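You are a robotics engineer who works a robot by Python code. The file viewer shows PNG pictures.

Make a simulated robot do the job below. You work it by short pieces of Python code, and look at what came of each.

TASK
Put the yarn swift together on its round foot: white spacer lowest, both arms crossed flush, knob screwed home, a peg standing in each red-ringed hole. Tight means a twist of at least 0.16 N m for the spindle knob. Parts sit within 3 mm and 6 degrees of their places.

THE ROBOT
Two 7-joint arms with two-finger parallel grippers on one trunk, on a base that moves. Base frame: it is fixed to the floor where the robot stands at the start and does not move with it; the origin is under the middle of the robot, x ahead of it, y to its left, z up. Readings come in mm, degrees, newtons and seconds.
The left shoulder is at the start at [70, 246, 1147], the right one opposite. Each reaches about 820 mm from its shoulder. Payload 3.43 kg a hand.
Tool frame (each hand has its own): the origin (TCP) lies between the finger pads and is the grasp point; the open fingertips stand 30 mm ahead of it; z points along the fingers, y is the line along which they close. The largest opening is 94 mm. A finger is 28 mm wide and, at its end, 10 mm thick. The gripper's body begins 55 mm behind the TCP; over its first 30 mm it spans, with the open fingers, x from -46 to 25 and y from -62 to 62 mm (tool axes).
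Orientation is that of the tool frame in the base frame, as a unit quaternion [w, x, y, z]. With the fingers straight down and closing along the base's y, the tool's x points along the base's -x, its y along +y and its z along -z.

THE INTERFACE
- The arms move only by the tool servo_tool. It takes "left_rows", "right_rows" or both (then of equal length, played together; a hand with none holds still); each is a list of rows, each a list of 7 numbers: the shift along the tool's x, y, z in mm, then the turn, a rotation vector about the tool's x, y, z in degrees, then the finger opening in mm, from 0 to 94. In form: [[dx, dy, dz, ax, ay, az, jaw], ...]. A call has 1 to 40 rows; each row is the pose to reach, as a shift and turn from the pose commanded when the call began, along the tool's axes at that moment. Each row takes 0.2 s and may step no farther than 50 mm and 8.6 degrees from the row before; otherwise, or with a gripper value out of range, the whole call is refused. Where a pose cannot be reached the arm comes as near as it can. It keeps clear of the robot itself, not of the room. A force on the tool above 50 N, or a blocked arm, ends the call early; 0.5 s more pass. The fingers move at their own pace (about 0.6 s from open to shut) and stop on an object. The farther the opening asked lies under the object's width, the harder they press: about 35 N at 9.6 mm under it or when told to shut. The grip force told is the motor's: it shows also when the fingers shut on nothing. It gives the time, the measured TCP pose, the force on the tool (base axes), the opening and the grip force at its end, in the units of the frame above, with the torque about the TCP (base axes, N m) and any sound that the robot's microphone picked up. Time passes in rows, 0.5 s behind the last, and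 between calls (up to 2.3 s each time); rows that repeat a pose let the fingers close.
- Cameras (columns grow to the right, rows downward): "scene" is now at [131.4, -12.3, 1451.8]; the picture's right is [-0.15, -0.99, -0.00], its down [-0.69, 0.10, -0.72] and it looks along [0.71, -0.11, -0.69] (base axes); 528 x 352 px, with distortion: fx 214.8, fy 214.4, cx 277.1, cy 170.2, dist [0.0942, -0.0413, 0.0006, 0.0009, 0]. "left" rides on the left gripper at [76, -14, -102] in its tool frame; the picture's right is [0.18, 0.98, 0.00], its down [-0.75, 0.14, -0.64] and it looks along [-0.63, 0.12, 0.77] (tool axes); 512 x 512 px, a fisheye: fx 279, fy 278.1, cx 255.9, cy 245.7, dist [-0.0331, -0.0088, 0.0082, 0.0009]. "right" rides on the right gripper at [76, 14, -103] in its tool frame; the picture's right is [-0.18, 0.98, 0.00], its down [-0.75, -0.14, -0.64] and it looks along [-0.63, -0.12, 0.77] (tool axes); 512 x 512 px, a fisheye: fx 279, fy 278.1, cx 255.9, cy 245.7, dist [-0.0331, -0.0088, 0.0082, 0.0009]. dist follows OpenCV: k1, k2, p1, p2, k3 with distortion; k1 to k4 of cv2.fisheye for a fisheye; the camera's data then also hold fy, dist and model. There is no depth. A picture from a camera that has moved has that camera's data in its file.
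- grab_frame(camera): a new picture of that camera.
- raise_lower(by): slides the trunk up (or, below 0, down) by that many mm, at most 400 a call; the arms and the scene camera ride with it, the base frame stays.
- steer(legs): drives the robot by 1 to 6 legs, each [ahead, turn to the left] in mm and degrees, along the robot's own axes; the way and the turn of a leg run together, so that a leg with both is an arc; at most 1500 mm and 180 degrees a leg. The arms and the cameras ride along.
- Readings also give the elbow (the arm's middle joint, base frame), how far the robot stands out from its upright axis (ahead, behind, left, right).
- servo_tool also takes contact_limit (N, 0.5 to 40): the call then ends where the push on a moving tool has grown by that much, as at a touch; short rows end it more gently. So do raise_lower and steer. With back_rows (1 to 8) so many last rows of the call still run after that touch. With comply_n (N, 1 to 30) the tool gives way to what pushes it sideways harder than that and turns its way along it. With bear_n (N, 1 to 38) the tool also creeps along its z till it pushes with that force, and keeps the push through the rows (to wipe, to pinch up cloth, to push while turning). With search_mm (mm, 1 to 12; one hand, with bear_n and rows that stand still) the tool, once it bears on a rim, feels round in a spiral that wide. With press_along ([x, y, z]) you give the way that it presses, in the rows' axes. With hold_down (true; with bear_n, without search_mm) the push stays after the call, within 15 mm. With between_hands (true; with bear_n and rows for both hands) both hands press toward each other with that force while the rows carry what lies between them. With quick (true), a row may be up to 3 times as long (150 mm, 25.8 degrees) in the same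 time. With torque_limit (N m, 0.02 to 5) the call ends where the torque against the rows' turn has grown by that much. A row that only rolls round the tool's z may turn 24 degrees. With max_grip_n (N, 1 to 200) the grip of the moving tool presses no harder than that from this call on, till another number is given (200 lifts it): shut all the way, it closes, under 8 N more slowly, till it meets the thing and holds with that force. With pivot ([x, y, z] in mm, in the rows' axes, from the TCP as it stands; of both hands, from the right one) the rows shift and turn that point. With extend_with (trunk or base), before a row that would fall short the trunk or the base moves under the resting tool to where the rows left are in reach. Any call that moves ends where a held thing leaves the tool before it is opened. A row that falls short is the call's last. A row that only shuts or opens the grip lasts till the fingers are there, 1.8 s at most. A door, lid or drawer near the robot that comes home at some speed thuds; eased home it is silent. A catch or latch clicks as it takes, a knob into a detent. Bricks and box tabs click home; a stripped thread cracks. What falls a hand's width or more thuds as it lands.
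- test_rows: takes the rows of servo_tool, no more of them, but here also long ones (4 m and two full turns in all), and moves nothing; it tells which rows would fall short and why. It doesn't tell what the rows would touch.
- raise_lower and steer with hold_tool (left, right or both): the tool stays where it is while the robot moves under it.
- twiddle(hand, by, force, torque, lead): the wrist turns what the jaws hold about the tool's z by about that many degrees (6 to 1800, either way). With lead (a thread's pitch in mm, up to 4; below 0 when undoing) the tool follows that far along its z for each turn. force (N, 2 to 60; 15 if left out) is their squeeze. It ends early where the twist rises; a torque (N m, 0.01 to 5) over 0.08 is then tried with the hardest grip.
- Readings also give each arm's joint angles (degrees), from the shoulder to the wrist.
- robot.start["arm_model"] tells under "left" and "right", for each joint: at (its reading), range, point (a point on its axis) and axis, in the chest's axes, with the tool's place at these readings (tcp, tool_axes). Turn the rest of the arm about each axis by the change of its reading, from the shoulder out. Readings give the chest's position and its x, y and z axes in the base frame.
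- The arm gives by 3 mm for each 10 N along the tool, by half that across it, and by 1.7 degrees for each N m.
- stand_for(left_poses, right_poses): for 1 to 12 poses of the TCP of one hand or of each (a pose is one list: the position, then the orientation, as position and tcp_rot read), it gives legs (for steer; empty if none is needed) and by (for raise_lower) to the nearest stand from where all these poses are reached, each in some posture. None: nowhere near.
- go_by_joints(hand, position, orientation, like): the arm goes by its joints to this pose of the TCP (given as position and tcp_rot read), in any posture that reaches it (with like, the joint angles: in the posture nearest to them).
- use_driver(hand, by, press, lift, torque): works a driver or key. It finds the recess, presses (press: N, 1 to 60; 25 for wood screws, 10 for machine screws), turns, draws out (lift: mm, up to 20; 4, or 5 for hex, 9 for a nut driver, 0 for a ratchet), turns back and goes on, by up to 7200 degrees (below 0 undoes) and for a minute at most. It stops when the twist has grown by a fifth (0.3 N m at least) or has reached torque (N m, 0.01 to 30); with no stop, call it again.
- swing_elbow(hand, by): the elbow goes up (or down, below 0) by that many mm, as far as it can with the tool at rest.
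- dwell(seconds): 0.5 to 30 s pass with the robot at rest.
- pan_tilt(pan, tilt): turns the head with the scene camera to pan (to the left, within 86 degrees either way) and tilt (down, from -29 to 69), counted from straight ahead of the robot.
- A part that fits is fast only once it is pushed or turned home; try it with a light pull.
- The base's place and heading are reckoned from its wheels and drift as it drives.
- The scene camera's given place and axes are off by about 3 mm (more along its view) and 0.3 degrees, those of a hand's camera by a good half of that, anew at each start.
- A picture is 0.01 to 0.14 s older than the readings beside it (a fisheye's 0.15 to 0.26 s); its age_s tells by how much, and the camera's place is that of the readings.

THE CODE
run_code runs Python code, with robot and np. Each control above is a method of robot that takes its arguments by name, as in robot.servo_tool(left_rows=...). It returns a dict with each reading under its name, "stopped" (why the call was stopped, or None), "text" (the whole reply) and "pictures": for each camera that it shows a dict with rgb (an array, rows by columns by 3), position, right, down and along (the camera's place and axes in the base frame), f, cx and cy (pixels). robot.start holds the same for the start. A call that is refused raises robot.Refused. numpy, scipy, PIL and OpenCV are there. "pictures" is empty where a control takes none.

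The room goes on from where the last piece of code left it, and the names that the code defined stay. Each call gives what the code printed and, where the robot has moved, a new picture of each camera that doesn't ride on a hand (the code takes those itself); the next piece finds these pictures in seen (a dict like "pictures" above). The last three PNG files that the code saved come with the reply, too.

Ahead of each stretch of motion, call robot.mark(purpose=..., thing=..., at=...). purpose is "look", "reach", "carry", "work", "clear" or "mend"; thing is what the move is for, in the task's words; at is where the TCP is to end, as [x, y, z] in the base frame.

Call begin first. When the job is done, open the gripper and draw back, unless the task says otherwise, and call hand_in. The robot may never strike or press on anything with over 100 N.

Request:
begin()

```text
The code runs in /workdir/runs/start0.
clock: 0.0
left_position: [563.0, 164.8, 1173.1]
left_tcp_rot: [0.0, 0.001, 1.0, 0.001]
left_wrist_force: [-0.3, 0.4, 0.1]
left_moment: [0.02, -0.01, 0.02]
left_opening: 94.1
left_gripper_force: 0.2
left_joint angles: [149.7, 3.9, 19.2, 70.6, 17.0, -98.1, 46.8]
left_elbow: [243.1, 257.1, 1384.4]
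right_position: [368.0, -210.8, 1109.3]
right_tcp_rot: [0.002, -0.001, 1.0, 0.001]
right_wrist_force: [0.5, 0.7, 0.6]
right_moment: [-0.01, 0.01, 0.0]
right_opening: 93.7
right_gripper_force: 0.0
right_joint angles: [169.5, 46.8, 33.2, 126.4, -17.8, -93.2, 76.4]
right_elbow: [131.5, -446.2, 1349.8]
trunk travel left (down, up): [-727.0, 113.0]
robot x, y, heading: [-3.3, 0.1, -0.2]
stands out: [623.0, 272.0, 320.0, 524.0]
chest position: [0.4, -0.8, 1147.3]
chest axes: [[1.0, 0.0, -0.0001], [0.0, 1.0, 0.0001], [0.0001, -0.0001, 1.0]]
head pan, tilt: [-8.5, 44.0]
at 0 s; pictures: scene
```

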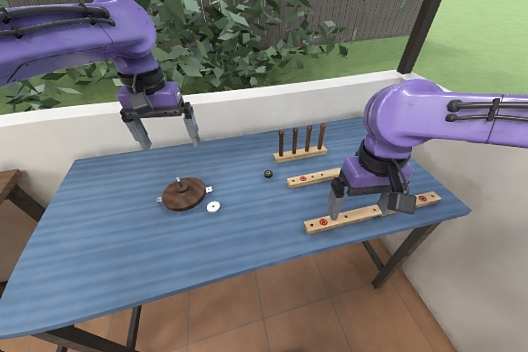

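```python
import numpy as np, cv2, json
from PIL import Image
print({k:v for k,v in robot.start.items() if k not in ('pictures','text')})
def save(p,name,scale=1,crop=None):
    im=p['rgb']
    if crop is not None:
        x0,y0,x1,y1=crop; im=im[y0:y1,x0:x1]
    im=cv2.resize(im,None,fx=scale,fy=scale,interpolation=cv2.INTER_CUBIC)
    Image.fromarray(im).save(name)
S0=robot.grab_frame(camera='scene')['pictures']['scene']
L0=robot.grab_frame(camera='left')['pictures']['left']
R0=robot.grab_frame(camera='right')['pictures']['right']
print({k:v for k,v in S0.items() if k!='rgb'})
print({k:v for k,v in L0.items() if k!='rgb'})
save(S0,'s0.png',3); save(L0,'l0.png',2); save(R0,'r0.png',2)
```

```text
{'stopped': None, 'clock': 0.0, 'left_position': [563.0, 164.8, 1173.1], 'left_tcp_rot': [0.0, 0.001, 1.0, 0.001], 'left_wrist_force': [-0.3, 0.4, 0.1], 'left_moment': [0.02, -0.01, 0.02], 'left_opening': 94.1, 'left_gripper_force': 0.2, 'left_joint angles': [149.7, 3.9, 19.2, 70.6, 17.0, -98.1, 46.8], 'left_elbow': [243.1, 257.1, 1384.4], 'right_position': [368.0, -210.8, 1109.3], 'right_tcp_rot': [0.002, -0.001, 1.0, 0.001], 'right_wrist_force': [0.5, 0.7, 0.6], 'right_moment': [-0.01, 0.01, 0.0], 'right_opening': 93.7, 'right_gripper_force': 0.0, 'right_joint angles': [169.5, 46.8, 33.2, 126.4, -17.8, -93.2, 76.4], 'right_elbow': [131.5, -446.2, 1349.8], 'trunk travel left (down, up)': [-727.0, 113.0], 'robot x, y, heading': [-3.3, 0.1, -0.2], 'stands out': [623.0, 272.0, 320.0, 524.0], 'chest position': [0.4, -0.8, 1147.3], 'chest axes': [[1.0, 0.0, -0.0001], [0.0, 1.0, 0.0001], [0.0001, -0.0001, 1.0]], 'head pan, tilt': [-8.5, 44.0], 'arm_model': {'left': {'at': [149.7, 3.91, 19.21, 70.55, 17.02, -98.1, 46.82], 'range': [[-66.0, 170.0], [-23.0, 147.0], [-147.0, 147.0], [2.0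, 144.0], [-164.0, 164.0], [-164.0, 164.0], [-172.0, 172.0]], 'point': [[69.9, 177.2, 0.1], [69.9, 246.4, 0.1], [113.6, 252.3, 74.9], [240.1, 256.4, 235.9], [347.4, 230.8, 249.1], [562.8, 165.6, 216.3], [562.8, 165.6, 161.3]], 'axis': [[0.0, -1.0, 0.0001], [-0.8634, 0.0, 0.5045], [-0.5033, -0.0682, -0.8614], [0.2516, 0.9421, -0.2216], [-0.9471, 0.2868, 0.1441], [-0.6315, -0.5926, 0.5001], [-0.0004, 0.0003, 1.0]], 'slides': [False, False, False, False, False, False, False], 'tcp': [562.9, 165.5, 26.3], 'tool_axes': [[-1.0, -0.0003, -0.0004], [-0.0003, 1.0, -0.0003], [0.0004, -0.0003, -1.0]]}, 'right': {'at': [169.52, 46.78, 33.17, 126.44, -17.8, -93.15, 76.42], 'range': [[-66.0, 170.0], [-23.0, 147.0], [-147.0, 147.0], [2.0, 144.0], [-164.0, 164.0], [-164.0, 164.0], [-172.0, 172.0]], 'point': [[69.9, -177.0, 0.1], [69.9, -246.2, 0.1], [80.7, -309.5, 58.6], [132.5, -446.1, 202.2], [220.4, -378.3, 200.3], [367.4, -211.3, 153.3], [367.5, -211.2, 98.3]], 'axis': [[0.0, -1.0, 0.0001], [0.9833, 0.0, -0.1818], [0.1245, -0.7287, 0.6735], [-0.4272, 0.5733, 0.6992], [0.6465, 0.7343, -0.207], [0.8429, -0.2016, -0.4989], [0.0018, 0.0011, -1.0]], 'slides': [False, False, False, False, False, False, False], 'tcp': [367.8, -211.1, -36.7], 'tool_axes': [[-1.0, -0.0014, -0.0018], [-0.0014, 1.0, 0.0011], [0.0018, 0.0011, -1.0]]}}}
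{'position': array([ 131.4,  -12.3, 1451.8]), 'right': array([-1.483e-01, -9.889e-01, -1.000e-04]), 'down': array([-0.6869,  0.103 , -0.7194]), 'along': array([ 0.7115, -0.1066, -0.6946]), 'f': 214.8, 'cx': 277.1, 'cy': 170.2, 'fy': 214.4, 'dist': array([ 0.0942, -0.0413,  0.0006,  0.0009,  0.    ]), 'model': 'radial', 'age_s': 0.015}
{'position': array([ 485.7,  150.2, 1275.5]), 'right': array([-1.841e-01,  9.830e-01, -5.000e-04]), 'down': array([0.753 , 0.1413, 0.6426]), 'along': array([ 0.6317,  0.1179, -0.7662]), 'f': 279.0, 'cx': 255.9, 'cy': 245.7, 'fy': 278.1, 'dist': array([-0.0331, -0.0088,  0.0082,  0.0009]), 'model': 'fisheye', 'age_s': 0.219}
at 0 s; pictures: s0.png, l0.png, r0.png
```

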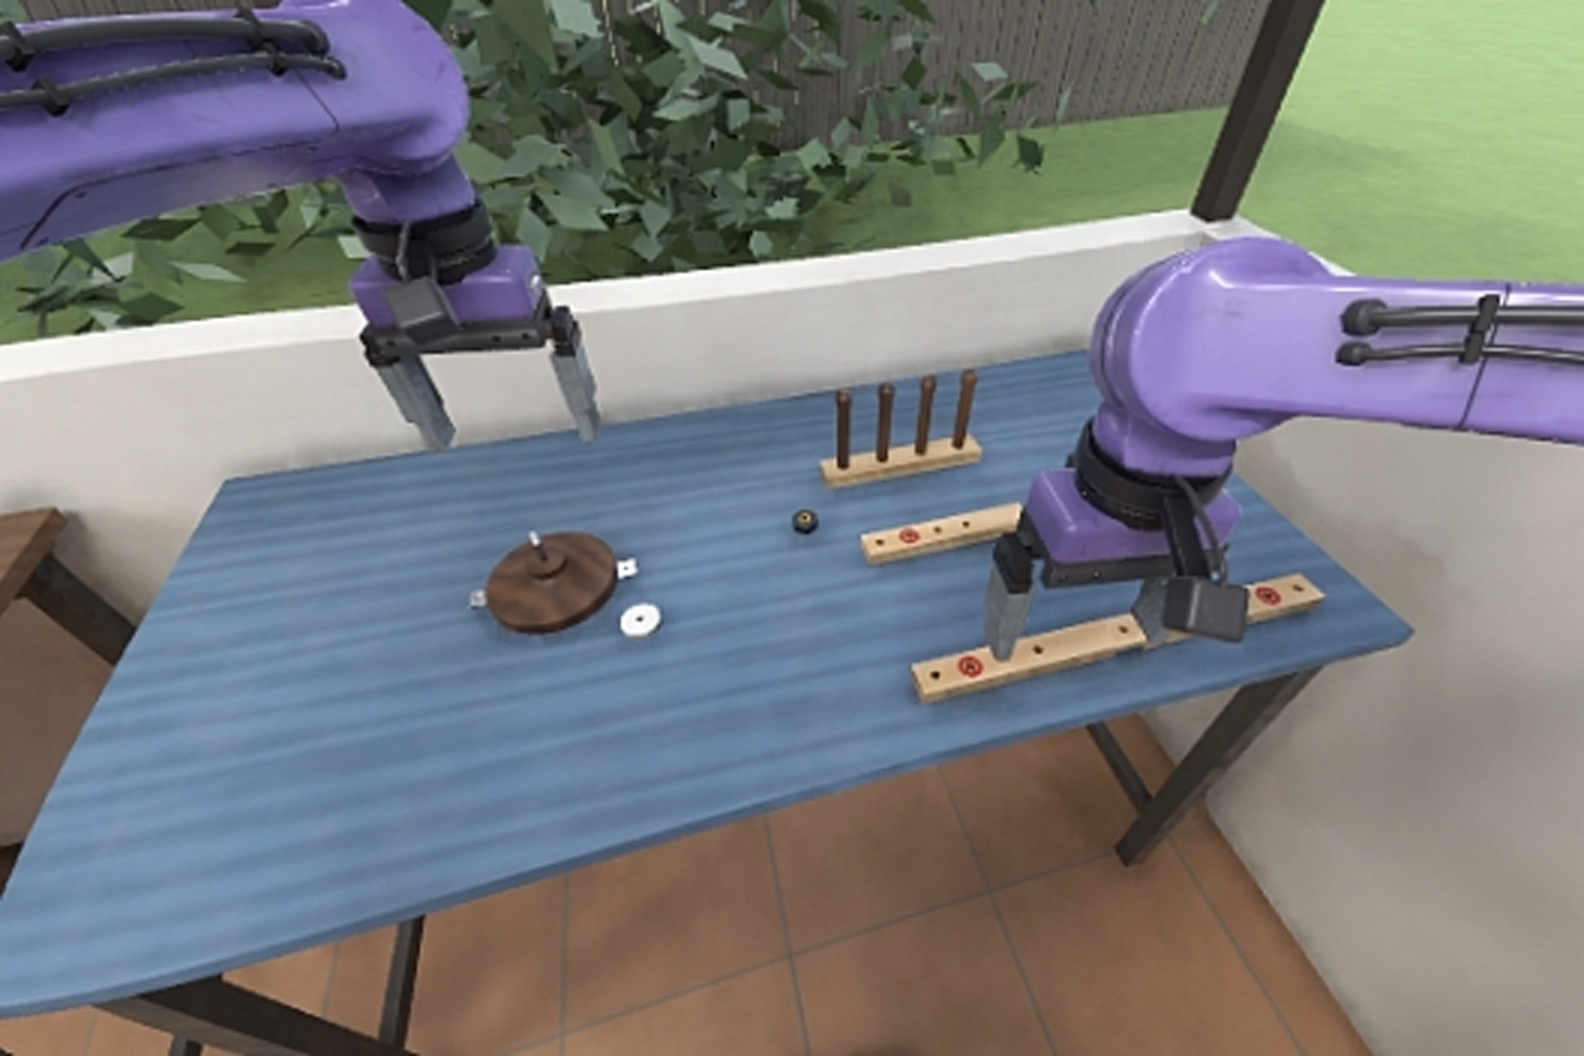

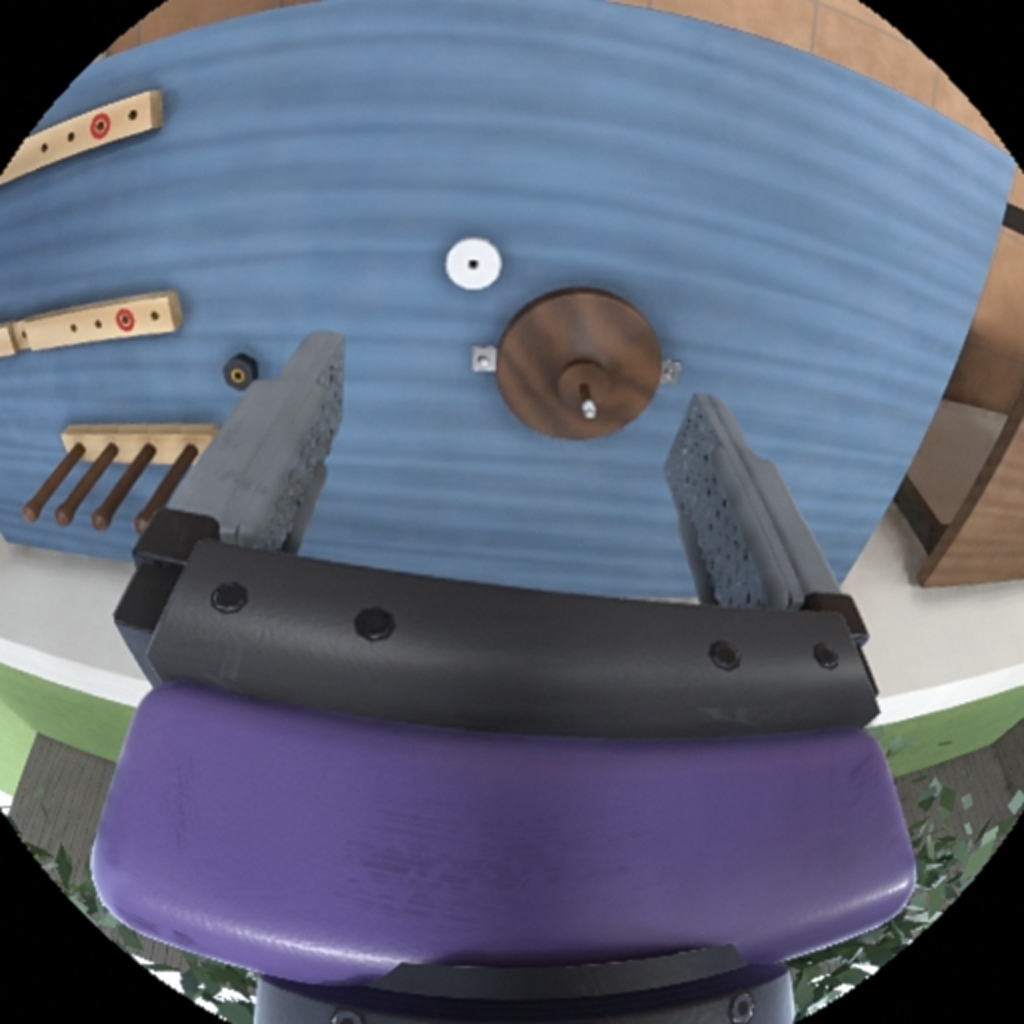

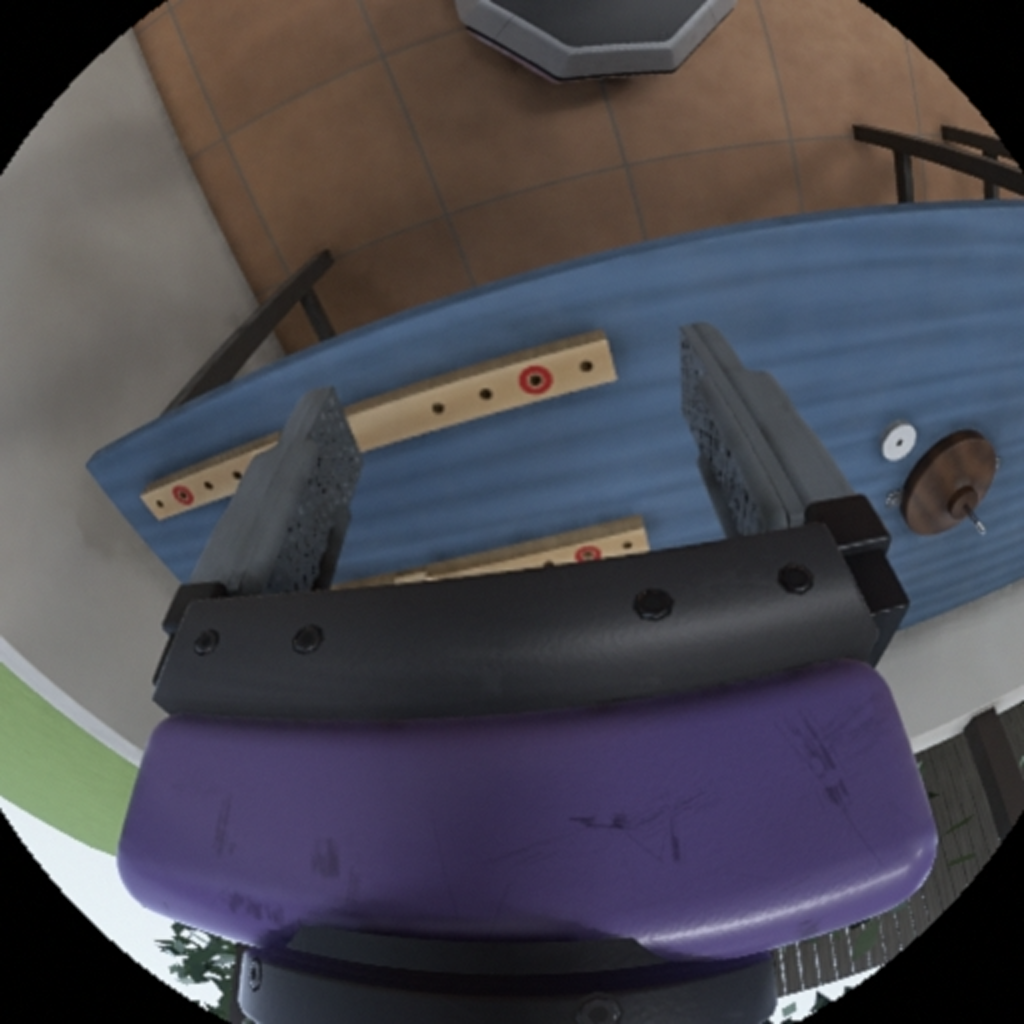

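```python
from scipy.spatial.transform import Rotation as Rot
def Kof(p): return np.array([[p['f'],0,p['cx']],[0,p.get('fy',p['f']),p['cy']],[0,0,1.]])
def Rof(p):
    M=np.array([p['right'],p['down'],p['along']],float).T
    u,s,vt=np.linalg.svd(M); return u@vt
def ray(p,uv):
    pts=np.array(uv,float).reshape(-1,1,2)
    if p['model']=='fisheye':
        n=cv2.fisheye.undistortPoints(pts,Kof(p),np.array(p['dist'],float).reshape(4,1))
    else:
        n=cv2.undistortPointsIter(pts,Kof(p),np.array(p['dist'],float),None,None,(3,100,1e-9))
    n=n.reshape(-1,2); d=np.c_[n,np.ones(len(n))]@Rof(p).T
    d/=np.linalg.norm(d,axis=1)[:,None]
    return d[0] if np.ndim(uv)==1 else d
def proj(p,X):
    X=np.array(X,float); one=X.ndim==1
    c=(X.reshape(-1,3)-p['position'])@Rof(p)
    if p['model']=='fisheye':
        r=np.hypot(c[:,0],c[:,1]); th=np.arctan2(r,c[:,2]); k=p['dist']
        td=th*(1+k[0]*th**2+k[1]*th**4+k[2]*th**6+k[3]*th**8)
        uv=np.c_[p['f']*td*c[:,0]/r+p['cx'],p['fy']*td*c[:,1]/r+p['cy']]
    else:
        uv=cv2.projectPoints(c.reshape(-1,1,3),np.zeros(3),np.zeros(3),Kof(p),np.array(p['dist'],float))[0].reshape(-1,2)
    return uv[0] if one else uv
def onz(p,uv,z):
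    d=ray(p,uv); o=np.array(p['position'],float)
    if d.ndim==1: return o+d*(z-o[2])/d[2]
    return o+d*((z-o[2])/d[:,2])[:,None]
def tri(obs):
    A=np.zeros((3,3));b=np.zeros(3)
    for p,uv in obs:
        d=ray(p,uv);M=np.eye(3)-np.outer(d,d);A+=M;b+=M@p['position']
    X=np.linalg.solve(A,b)
    return X,[np.round(proj(p,X)-np.array(uv),1) for p,uv in obs]
def zoom(p,name,crop,scale,grid=10,marks=None):
    x0,y0,x1,y1=crop
    im=cv2.resize(np.ascontiguousarray(p['rgb'][y0:y1,x0:x1]),None,fx=scale,fy=scale,interpolation=cv2.INTER_CUBIC)
    if grid:
        for x in range((x0//grid+1)*grid,x1,grid):
            X=int((x-x0+0.5)*scale); cv2.line(im,(X,0),(X,8),(255,255,0),1); cv2.putText(im,str(x),(X-12,20),0,0.38,(255,255,0),1)
        for y in range((y0//grid+1)*grid,y1,grid):
            Y=int((y-y0+0.5)*scale); cv2.line(im,(0,Y),(8,Y),(255,255,0),1); cv2.putText(im,str(y),(10,Y+4),0,0.38,(255,255,0),1)
    if marks is not None:
        for u,v in np.array(marks).reshape(-1,2):
            cv2.circle(im,(int(round((u-x0+0.5)*scale-0.5)),int(round((v-y0+0.5)*scale-0.5))),1,(0,255,0),-1)
    if name: Image.fromarray(im).save(name)
    return im
np.set_printoptions(precision=1,suppress=True)
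s=lambda x,y:((x+.5)/3-.5,(y+.5)/3-.5)
h=lambda x,y:((x+.5)/2-.5,(y+.5)/2-.5)
print('spacer',tri([(S0,s(640,619)),(L0,h(473,264)),(R0,h(899,442))]))
print('spindle top',tri([(S0,s(533,535)),(L0,h(589,411)),(R0,h(982,531))]))
print('knob',tri([(S0,s(804,517)),(L0,h(237,376))]))
print('near arm red L',tri([(S0,s(970,666)),(L0,h(100,126)),(R0,h(536,380))]))
print('near arm red R',tri([(S0,s(1268,595)),(R0,h(183,495))]))
print('far arm red L',tri([(S0,s(909,536)),(L0,h(125,320)),(R0,h(588,555))]))
print('peg tops',tri([(S0,s(969,375)),(L0,h(30,516))]),tri([(S0,s(928,381)),(L0,h(63,520))]),tri([(S0,s(886,389)),(L0,h(100,522))]))
zoom(S0,'a.png',(140,150,240,230),10)
zoom(L0,'b.png',(210,105,350,235),7)
zoom(L0,'c.png',(0,30,150,280),5)
```

```text
spacer (array([619.3, 142.7, 830.4]), [array([-0.1,  0.5]), array([ 0.1, -0.3]), array([-0.1,  1.1])])
spindle top (array([696.8, 250. , 909. ]), [array([0. , 0.7]), array([-0. ,  0.2]), array([0. , 0.9])])
knob (array([748.2, -66.1, 844.6]), [array([-0. ,  0.1]), array([-0.1,  0.1])])
near arm red L (array([ 495.2, -216.6,  841.8]), [array([-0.3,  0.2]), array([ 0.2, -0.4]), array([-0.6,  0.9])])
near arm red R (array([ 602.1, -671.3,  752.1]), [array([0. , 0.2]), array([0. , 0.3])])
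far arm red L (array([ 695.1, -197.2,  841.3]), [array([-0.3,  0.3]), array([ 0.3, -0.6]), array([-0.6,  1.1])])
peg tops (array([ 873.6, -314.8,  963.8]), [array([ 0. , -0.1]), array([ 0.1, -0.2])]) (array([ 867.2, -255.2,  963.6]), [array([-0.,  0.]), array([-0. ,  0.1])]) (array([ 856. , -194.2,  964.1]), [array([-0. ,  0.1]), array([-0.1,  0.1])])
at 0 s; pictures: a.png, b.png, c.png
```

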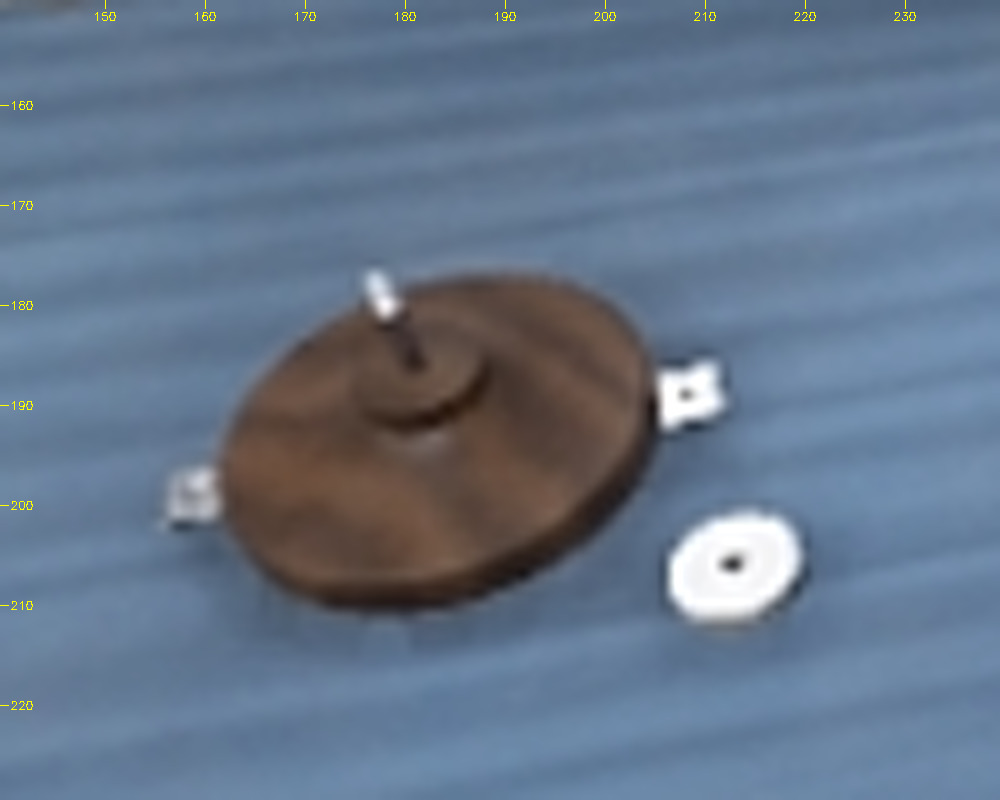

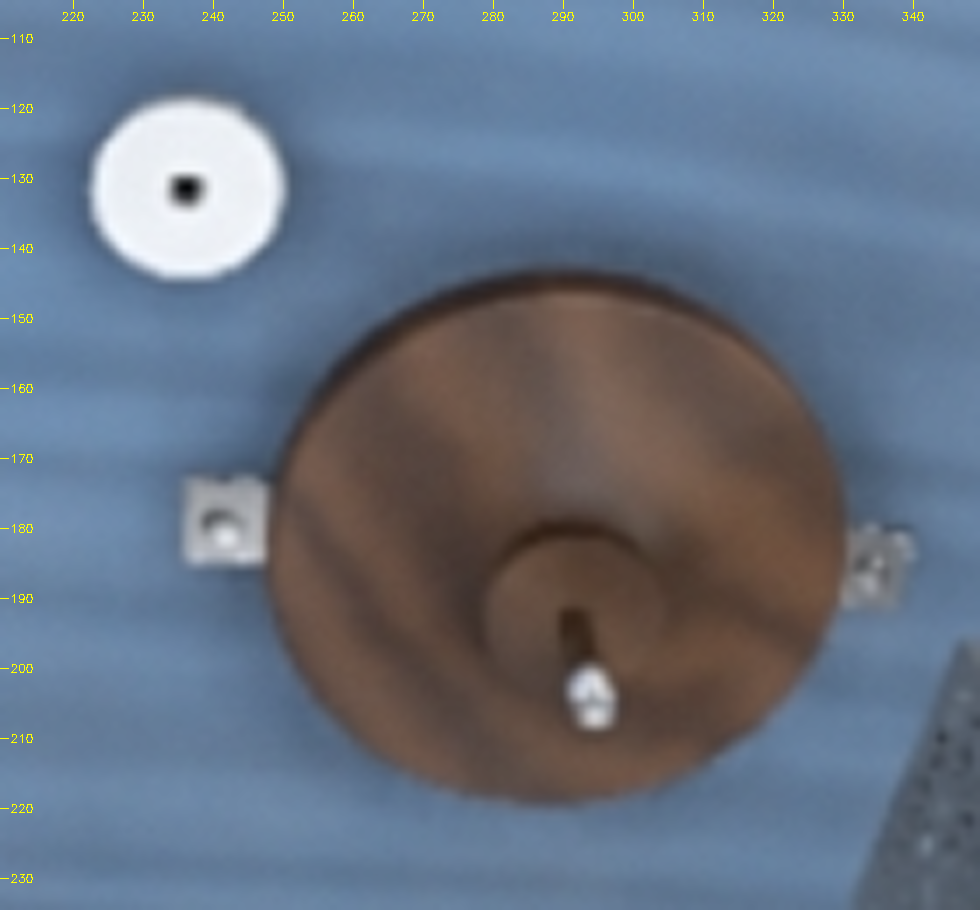

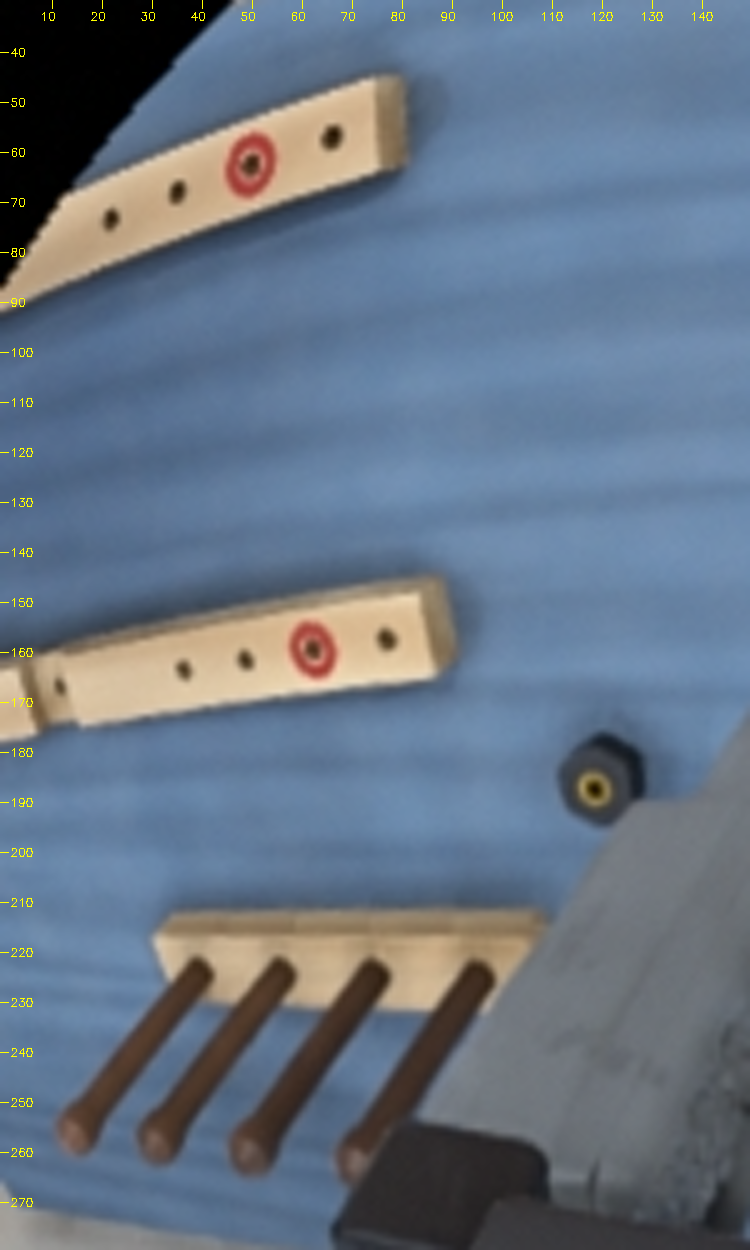

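```python
def ortho(p,z,xr,yr,res=1.0,name=None,grid=50):
    xs=np.arange(xr[1],xr[0],-res); ys=np.arange(yr[1],yr[0],-res)
    Y,X=np.meshgrid(ys,xs)
    P=np.c_[X.ravel(),Y.ravel(),np.full(X.size,z)]
    uv=proj(p,P).astype(np.float32)
    im=cv2.remap(np.ascontiguousarray(p['rgb']),uv[:,0].reshape(X.shape),uv[:,1].reshape(X.shape),cv2.INTER_CUBIC)
    if grid:
        for x in range(int(np.ceil(xr[0]/grid))*grid,int(xr[1]),grid):
            r=int((xr[1]-x)/res); cv2.line(im,(0,r),(10,r),(255,255,0),1); cv2.putText(im,str(x),(12,r+4),0,0.4,(255,255,0),1)
            for y in range(int(np.ceil(yr[0]/grid))*grid,int(yr[1]),grid):
                c=int((yr[1]-y)/res); cv2.circle(im,(c,r),1,(255,255,0),-1)
        for y in range(int(np.ceil(yr[0]/grid))*grid,int(yr[1]),grid):
            c=int((yr[1]-y)/res); cv2.line(im,(c,0),(c,10),(255,255,0),1); cv2.putText(im,str(y),(c-14,22),0,0.4,(255,255,0),1)
    if name: Image.fromarray(im).save(name)
    return im
ortho(S0,841,(350,1080),(-800,720),1,'a.png')
ortho(L0,841,(400,950),(-620,100),0.6,'b.png')
ortho(R0,841,(400,800),(-700,-100),0.5,'c.png');
```

```text
at 0 s; pictures: a.png, b.png, c.png
```

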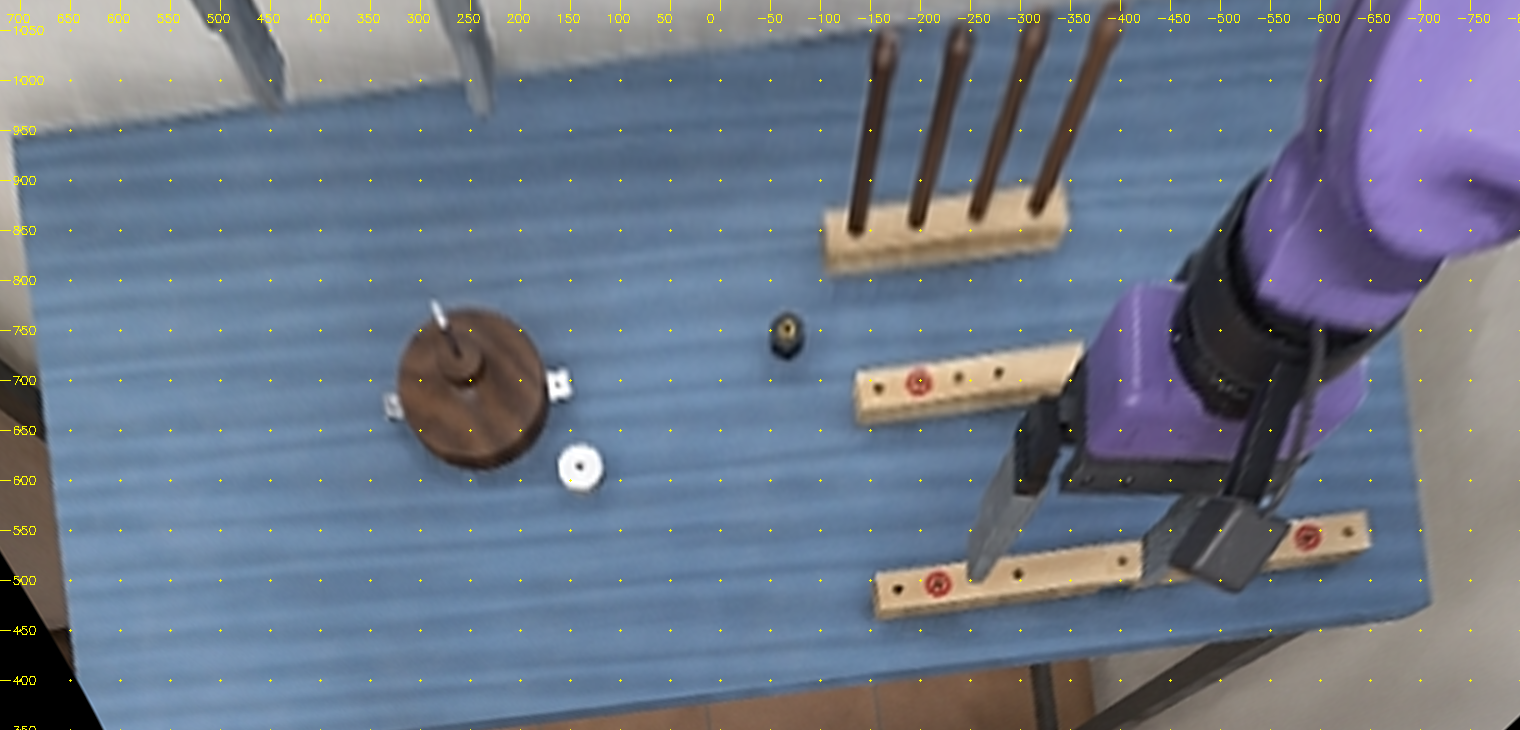

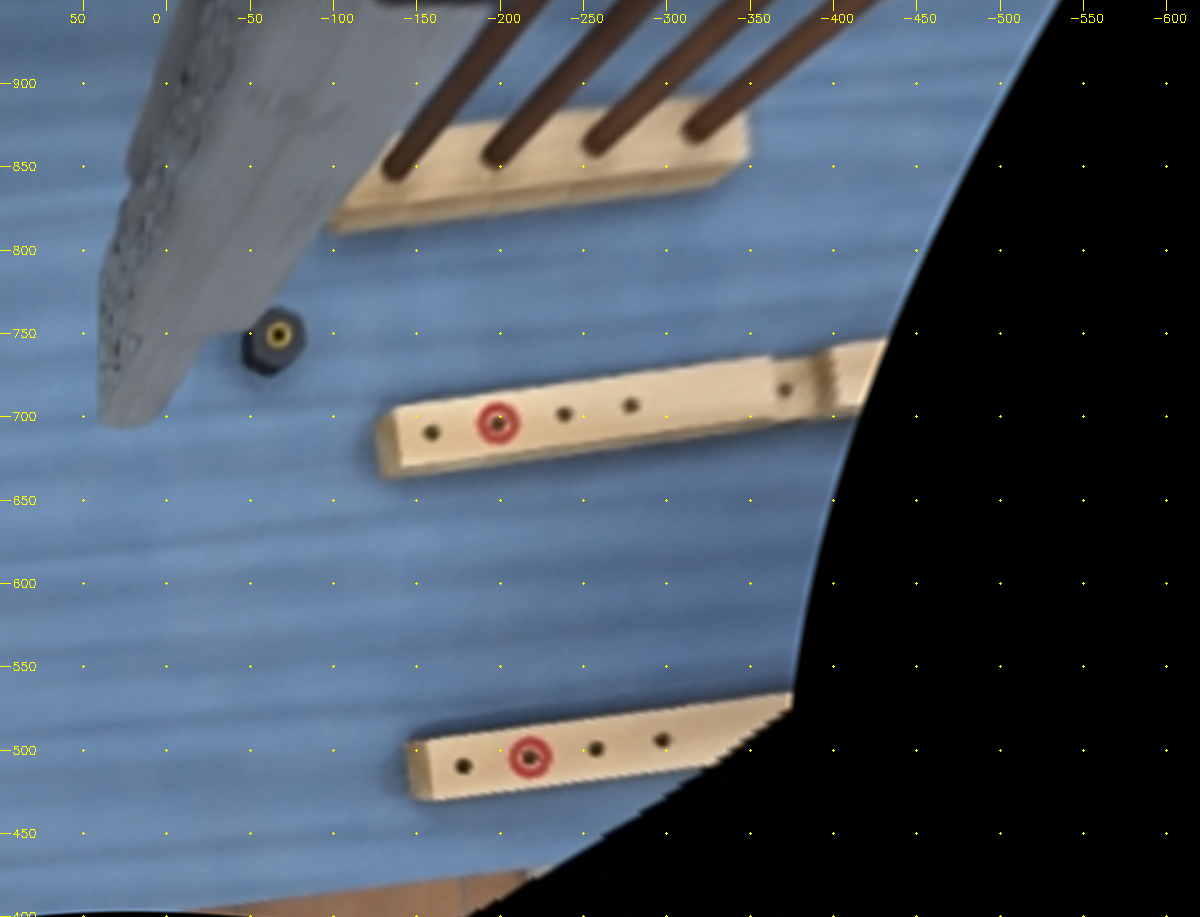

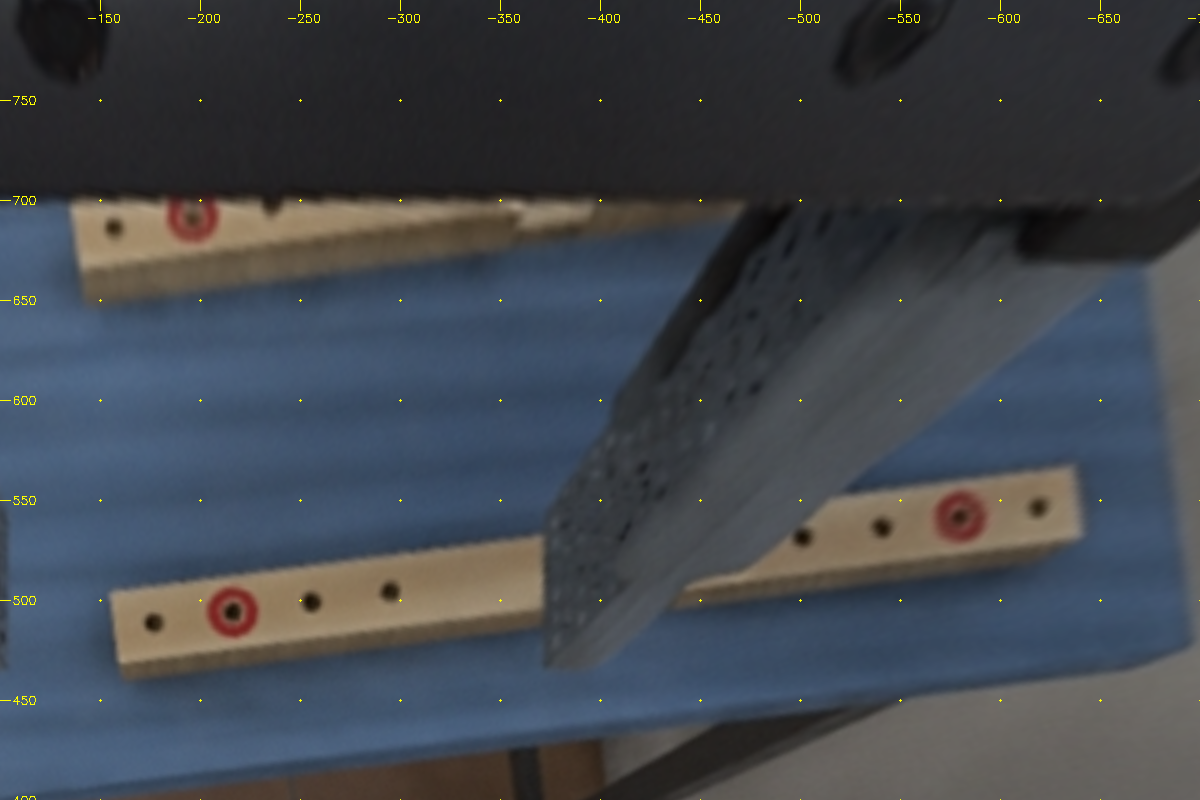

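```python
for z in (0,100,200,300):
    print(z,onz(R0,[h(555,82),h(675,74),h(465,30),h(733,10)],z).round(0).tolist())
print('table edge',onz(S0,[s(0,1005),s(565,857),s(940,752),s(1413,630)],823))
def Rdown(yaw):  # yaw about base z of the default down pose
    return Rot.from_euler('z',yaw,degrees=True).as_matrix()@np.diag([-1.,1,-1])
def q_of(R):
    x,y,z,w=Rot.from_matrix(R).as_quat(); return [float(w),float(x),float(y),float(z)]
def R_of(q): return Rot.from_quat([q[1],q[2],q[3],q[0]]).as_matrix()
def pose(p,yaw): return [float(v) for v in p]+q_of(Rdown(yaw))
r=robot.stand_for(left_poses=[pose((619,143,855),0),pose((697,250,950),0)],right_poses=[pose((720,-381,856),97),pose((519,-401,856),97),pose((697,250,950),97),pose((697,250,950),7),pose((873,-315,1000),7)])
print(r['text'])
r=robot.stand_for(right_poses=[pose((1000,0,950),0)]);print(r['text'])
r=robot.stand_for(right_poses=[pose((1100,0,950),0)]);print(r['text'])
r=robot.stand_for(right_poses=[pose((950,-246,950),0)],left_poses=[pose((950,246,950),0)]);print(r['text'])
r=robot.stand_for(right_poses=[pose((850,-246,950),0)],left_poses=[pose((850,246,950),0)]);print(r['text'])
zoom(R0,'a.png',(200,0,400,80),6);
```

```text
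0 [[243.0, -96.0, 0.0], [244.0, 158.0, 0.0], [88.0, -251.0, 0.0], [84.0, 315.0, 0.0]]
100 [[247.0, -104.0, 100.0], [248.0, 129.0, 100.0], [105.0, -247.0, 100.0], [101.0, 273.0, 100.0]]
200 [[251.0, -113.0, 200.0], [252.0, 99.0, 200.0], [122.0, -242.0, 200.0], [118.0, 230.0, 200.0]]
300 [[255.0, -121.0, 300.0], [256.0, 70.0, 300.0], [139.0, -238.0, 300.0], [135.0, 188.0, 300.0]]
table edge [[ 322.1  619.3  823. ]
 [ 375.1  190.4  823. ]
 [ 416.  -163.9  823. ]
 [ 487.1 -730.3  823. ]]
legs: [[0.0, 11.3], [382.4, 0.0], [0.0, -11.3]]
by: 0.0
legs: [[0.0, 21.8], [403.9, 0.0], [0.0, -6.8]]
by: 0.0
legs: [[0.0, 11.3], [382.4, 0.0], [0.0, 18.7]]
by: 0.0
legs: [[375.0, 0.0]]
by: 0.0
legs: [[300.0, 0.0]]
by: 0.0
at 0 s; pictures: scene, a.png
```

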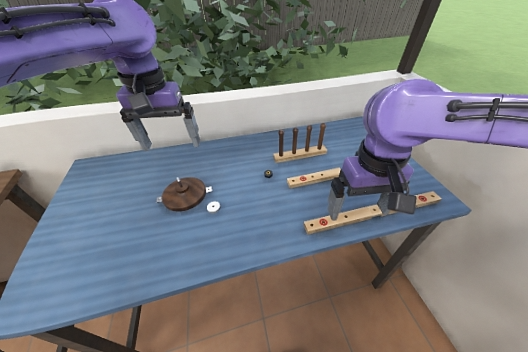

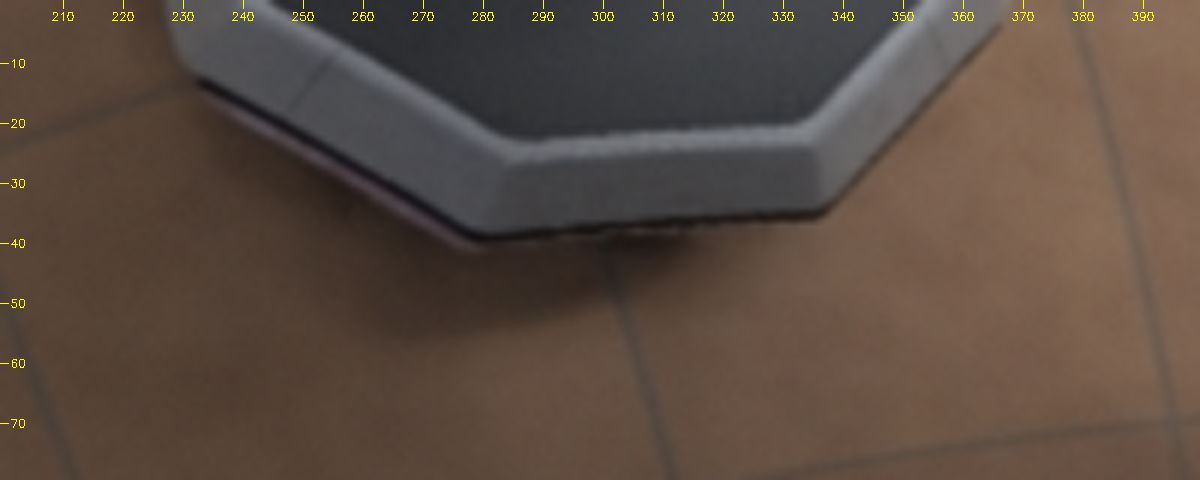

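```python
for x in (1000,1050,1100,1200,1400):
    r=robot.stand_for(right_poses=[pose((x,-246,950),0)],left_poses=[pose((x,246,950),0)]);print(x,r['text'].replace('\n',' '))
AM=robot.start['arm_model']
def fk(hand,q,full=False):
    m=AM[hand]; R=np.eye(3); t=np.zeros(3); pts=[];axs=[]
    for i in range(7):
        a=np.array(m['axis'][i]);a=a/np.linalg.norm(a); p=np.array(m['point'][i])
        pts.append(R@p+t); axs.append(R@a)
        Ri=Rot.from_rotvec(a*np.radians(q[i]-m['at'][i])).as_matrix()
        t=R@(p-Ri@p)+t; R=R@Ri
    P=R@np.array(m['tcp'])+t; T=R@np.array(m['tool_axes']).T
    return (P,T,np.array(pts),np.array(axs)) if full else (P,T)
def ik(hand,P,T,q0,iters=150):
    q=np.array(q0,float); rg=np.array(AM[hand]['range'])
    for _ in range(iters):
        p,t,pts,axs=fk(hand,q,True)
        e=np.r_[(P-p)/200,Rot.from_matrix(T@t.T).as_rotvec()]
        if np.linalg.norm(e)<1e-3:break
        J=np.r_[np.cross(axs,p-pts).T/200,axs.T]
        dq=J.T@np.linalg.solve(J@J.T+1e-3*np.eye(6),e)
        dq*=min(1,0.15/np.abs(dq).max())
        q=np.clip(q+np.degrees(dq),rg[:,0]+2,rg[:,1]-2)
    return q,np.linalg.norm(e)
def to_chest(base,P,T):
    Rb=Rot.from_euler('z',base[2],degrees=True).as_matrix()
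    return Rb.T@(np.array(P,float)-np.array([base[0],base[1],base[3]])),Rb.T@T
for hand in ('left','right'):
    P,T,pts,axs=fk(hand,AM[hand]['at'],True); print(np.linalg.norm(np.diff(pts,axis=0),axis=1), np.linalg.norm(pts[5]-pts[1]))
    q=list(AM[hand]['at'])
    for e in (2,10,20,30,40,50): 
        q[3]=e; pts=fk(hand,q,True)[2]; print(e,np.linalg.norm(pts[5]-pts[1]).round(),end='; ')
    print()
```

```text
1000 legs: [[0.0, -26.6], [503.1, 0.0], [0.0, 26.6]] by: 0.0
1050 legs: [[0.0, -26.6], [503.1, 0.0], [0.0, 26.6]] by: 0.0
1100 legs: None by: None
1200 legs: None by: None
1400 legs: None by: None
[ 69.2  86.8 204.8 111.1 227.4  55. ] 544.2623356433917
2 625.0; 10 627.0; 20 625.0; 30 618.0; 40 607.0; 50 591.0; 
[ 69.2  86.9 204.9 111.  227.4  55. ] 336.4439031993298
2 625.0; 10 627.0; 20 625.0; 30 618.0; 40 607.0; 50 591.0;
at 0 s; pictures: scene
```

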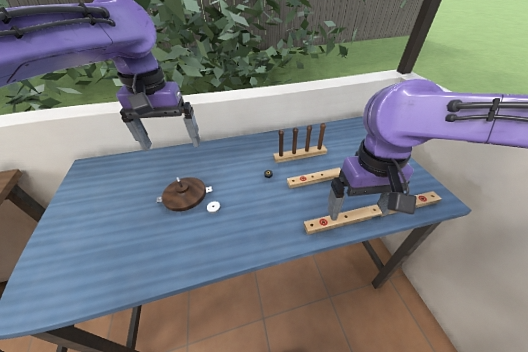

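```python
rng=np.random.default_rng(0)
def best_margin(hand,base,P,yaw,n=8):
    Pc,Tc=to_chest(base,P,Rdown(yaw)); rg=np.array(AM[hand]['range']); best=(-1,None)
    for k in range(n):
        q0=np.array(AM[hand]['at'])+ (rng.normal(size=7)*np.array([35,25,35,15,30,10,60]) if k else 0)-np.array([25,0,0,0,0,0,0])
        q,e=ik(hand,Pc,Tc,np.clip(q0,rg[:,0]+3,rg[:,1]-3),60)
        if e<5e-3:
            m=np.minimum(q-rg[:,0],rg[:,1]-q).min()
            if m>best[0]:best=(m,q)
    sh=np.array(AM[hand]['point'][1]); d=np.linalg.norm(Pc+[0,0,190.5]-sh)
    return best,d
C=np.array([697,250.])
for L,th in ((310,20),(315,27)):
    t=np.radians(th);base=(L/t*np.sin(t),L/t*(1-np.cos(t)),th,1147)
    print('base',np.round(base))
    T=[('left',(619,143,854),0),('left',(697,250,900),0),('right',(720,-381,856),97),('right',(519,-401,856),97),('right',(519,-401,856),-83),('right',(519,-401,980),97),('right',(697,250,900),97),('right',(697,250,900),7),('right',(697,250,900),187),('right',(748,-66,856),40),('right',(873,-315,960),7),('right',(873,-315,960),97),('right',(849,-136,960),7)]
    for a in (7,97,187,277): T.append(('right',tuple(C+185*np.array([np.cos(np.radians(a)),np.sin(np.radians(a))]))+(1000,),60))
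    for hand,P,yaw in T:
        (m,q),d=best_margin(hand,base,P,yaw); print(hand,np.round(P),yaw,'d',round(d),'m',round(m),None if q is None else q.round())
```

```text
base [ 304.   54.   20. 1147.]
left [619 143 854] 0 d 387 m 20 [123.  -3.  49. 115. -55. -48.  88.]
left [697 250 900] 0 d 420 m 37 [122.  15.  47. 107. -47. -62.  67.]
right [ 720 -381  856] 97 d 364 m 11 [ 123.  136.   58.  120.  -75. -116.  -48.]
right [ 519 -401  856] 97 d 275 m 2 [ 168.   34.  -90.  139. -124.   16.  -51.]
right [ 519 -401  856] -83 d 275 m -1 None
right [ 519 -401  980] 97 d 257 m -1 None
right [697 250 900] 97 d 475 m 35 [  85.   12.   86.   93.  -63. -103.   37.]
right [697 250 900] 7 d 475 m 30 [104.   7.  66.  93. -53. -81. 116.]
right [697 250 900] 187 d 475 m 35 [  81.   12.   90.   93.  -64. -107.  -52.]
right [748 -66 856] 40 d 323 m 15 [111.  70.  48. 129. -75. -81.  61.]
right [ 873 -315  960] 7 d 449 m 44 [ 124.   96.   59.  100.  -55. -115.   55.]
right [ 873 -315  960] 97 d 449 m 37 [ 133.   97.   51.  100.  -55. -116.  -34.]
right [ 849 -136  960] 7 d 396 m 31 [  87.   79.   93.  113.  -54. -111.   83.]
right [ 881.  273. 1000.] 60 d 605 m 18 [ 106.   -5.   62.   41.  -27. -101.   32.]
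right [ 674.  434. 1000.] 60 d 629 m -1 None
right [ 513.  227. 1000.] 60 d 388 m 25 [ 105.    2.   89.  115.  -46. -100.  102.]
right [ 720.   66. 1000.] 60 d 348 m 20 [122.  45.  65. 124. -44. -92.  59.]
base [ 303.   73.   27. 1147.]
left [619 143 854] 0 d 420 m 11 [121. -12.  53. 107. -50. -51.  84.]
left [697 250 900] 0 d 453 m 20 [127.  -3.  44.  99. -32. -55.  56.]
right [ 720 -381  856] 97 d 374 m 26 [ 141.   30.  -66.  118. -135.   36.  -16.]
right [ 519 -401  856] 97 d 306 m 6 [ 164.   40. -102.  133. -119.   30.  -64.]
right [ 519 -401  856] -83 d 306 m 11 [141.  42. -92. 133.  95. -47. -51.]
right [ 519 -401  980] 97 d 290 m 5 [ 164.   15. -110.  136. -159.   46.  -39.]
right [697 250 900] 97 d 429 m 39 [  87.   25.   84.  105.  -63. -101.   41.]
right [697 250 900] 7 d 429 m 39 [113.  16.  57. 105. -53. -72. 117.]
right [697 250 900] 187 d 429 m 39 [  83.   25.   88.  105.  -64. -105.  -47.]
right [748 -66 856] 40 d 293 m 8 [117.  93.  42. 136. -79. -92.  60.]
right [ 873 -315  960] 7 d 443 m 31 [ 136.  114.   59.  101.  -56. -133.   59.]
right [ 873 -315  960] 97 d 443 m 25 [ 144.  116.   55.  101.  -55. -139.  -27.]
right [ 849 -136  960] 7 d 372 m 22 [ 148.   99.   37.  118.  -54. -120.   84.]
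right [ 881.  273. 1000.] 60 d 561 m 40 [ 103.   17.   76.   64.  -41. -104.   45.]
right [ 674.  434. 1000.] 60 d 584 m 8 [  91.  -15.   98.   53.  -54. -119.   75.]
right [ 513.  227. 1000.] 60 d 347 m 20 [ 105.   12.   89.  124.  -46. -101.  109.]
right [ 720.   66. 1000.] 60 d 305 m 11 [ 115.   63.   72.  133.  -45. -104.   67.]
at 0 s; pictures: none, as the robot has not moved
```

```python
ST=dict(robot.start)
def upd(r):
    for k,v in r.items():
        if k not in('pictures',): ST[k]=v
    return r
def cur(hand): return np.array(ST[hand+'_position'],float),R_of(ST[hand+'_tcp_rot'])
def rel(P0,T0,P,T,jaw):
    return [float(v) for v in np.r_[T0.T@(np.array(P,float)-P0),np.degrees(Rot.from_matrix(T0.T@T).as_rotvec()),jaw]]
def emul(hand,base,wps):
    P0,T0=cur(hand); rows=[]
    for P,yaw in wps:
        Pc,Tc=to_chest((base[0],base[1],base[2],0),P,Rdown(yaw)); rows.append(rel(P0,T0,Pc,Tc,60))
    return robot.test_rows(**{hand+'_rows':rows})['text']
hole=lambda a,z:tuple(C+185*np.array([np.cos(np.radians(a)),np.sin(np.radians(a))]))+(z,)
for base in [(320,176,7),(300,150,12),(280,120,18),(200,60,20),(190,50,28)]:
    print('=====',base)
    print('A',emul('right',base,[((715,-341,960),97),((715,-341,855),97),((715,-341,970),97),((692,290,970),97),((692,290,900),97),((692,290,980),97),((514,-361,950),97),((514,-361,855),97),((514,-361,970),97),((737,255,970),7),((737,255,900),7)]))
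    print('P',emul('right',base,[((748,-66,950),30),((748,-66,855),30),((697,250,950),30),((873,-315,960),7),((873,-315,1060),7),(hole(97,1050),40),(hole(97,1000),40),(hole(7,1000),20),(hole(187,1000),40),(hole(277,1000),20)]))
    print('L',emul('left',base,[((619,143,950),0),((619,143,854),0),((697,250,960),0),((697,250,895),0)]))
```

```text
===== (320, 176, 7)
A right hand would fall short: row 7, 8, 9, 10 (row 7: joint 4 at its end (1 is at the shoulder); short by 452.0 mm and 0.0 degrees; another posture of the arm reaches the last pose; with extend_with the robot looks for a place from which the rows are in reach)
P right hand would fall short: row 8, 9, 10 (row 8: the arm would meet the other arm; short by 98.0 mm and 8.0 degrees; another posture of the arm reaches the last pose; with extend_with the robot looks for a place from which the rows are in reach)
L every row is in reach
===== (300, 150, 12)
A right hand would fall short: row 7, 8, 9, 10 (row 7: joint 4 at its end (1 is at the shoulder); short by 441.0 mm and 0.0 degrees; another posture of the arm reaches the last pose; with extend_with the robot looks for a place from which the rows are in reach)
P right hand would fall short: row 8, 9 (row 8: the arm would meet the other arm; short by 147.0 mm and 11.0 degrees; another posture of the arm reaches the last pose; with extend_with the robot looks for a place from which the rows are in reach)
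L every row is in reach
===== (280, 120, 18)
A right hand would fall short: row 7, 8, 9, 10 (row 7: joint 4 at its end (1 is at the shoulder); short by 431.0 mm and 0.0 degrees; another posture of the arm reaches the last pose; with extend_with the robot looks for a place from which the rows are in reach)
P right hand would fall short: row 6, 7, 8, 9 (row 6: the arm would meet the other arm; short by 69.0 mm and 3.0 degrees; another posture of the arm reaches the last pose; with extend_with the robot looks for a place from which the rows are in reach)
L every row is in reach
===== (200, 60, 20)
A right hand would fall short: row 7, 8, 9, 10 (row 7: joint 4 at its end (1 is at the shoulder); short by 296.0 mm and 0.0 degrees; another posture of the arm reaches the last pose; with extend_with the robot looks for a place from which the rows are in reach)
P right hand would fall short: row 6, 7, 8, 9 (row 6: the arm would meet the other arm; short by 131.0 mm and 5.0 degrees; another posture of the arm reaches the last pose; with extend_with the robot looks for a place from which the rows are in reach)
L every row is in reach
===== (190, 50, 28)
A right hand would fall short: row 7, 8, 9, 10 (row 7: joint 4 at its end (1 is at the shoulder); short by 332.0 mm and 0.0 degrees; another posture of the arm reaches the last pose; with extend_with the robot looks for a place from which the rows are in reach)
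P right hand would fall short: row 6, 7, 8 (row 6: the arm would meet the other arm; short by 55.0 mm and 2.0 degrees; another posture of the arm reaches the last pose; with extend_with the robot looks for a place from which the rows are in reach)
L every row is in reach
at 0 s; pictures: scene
```

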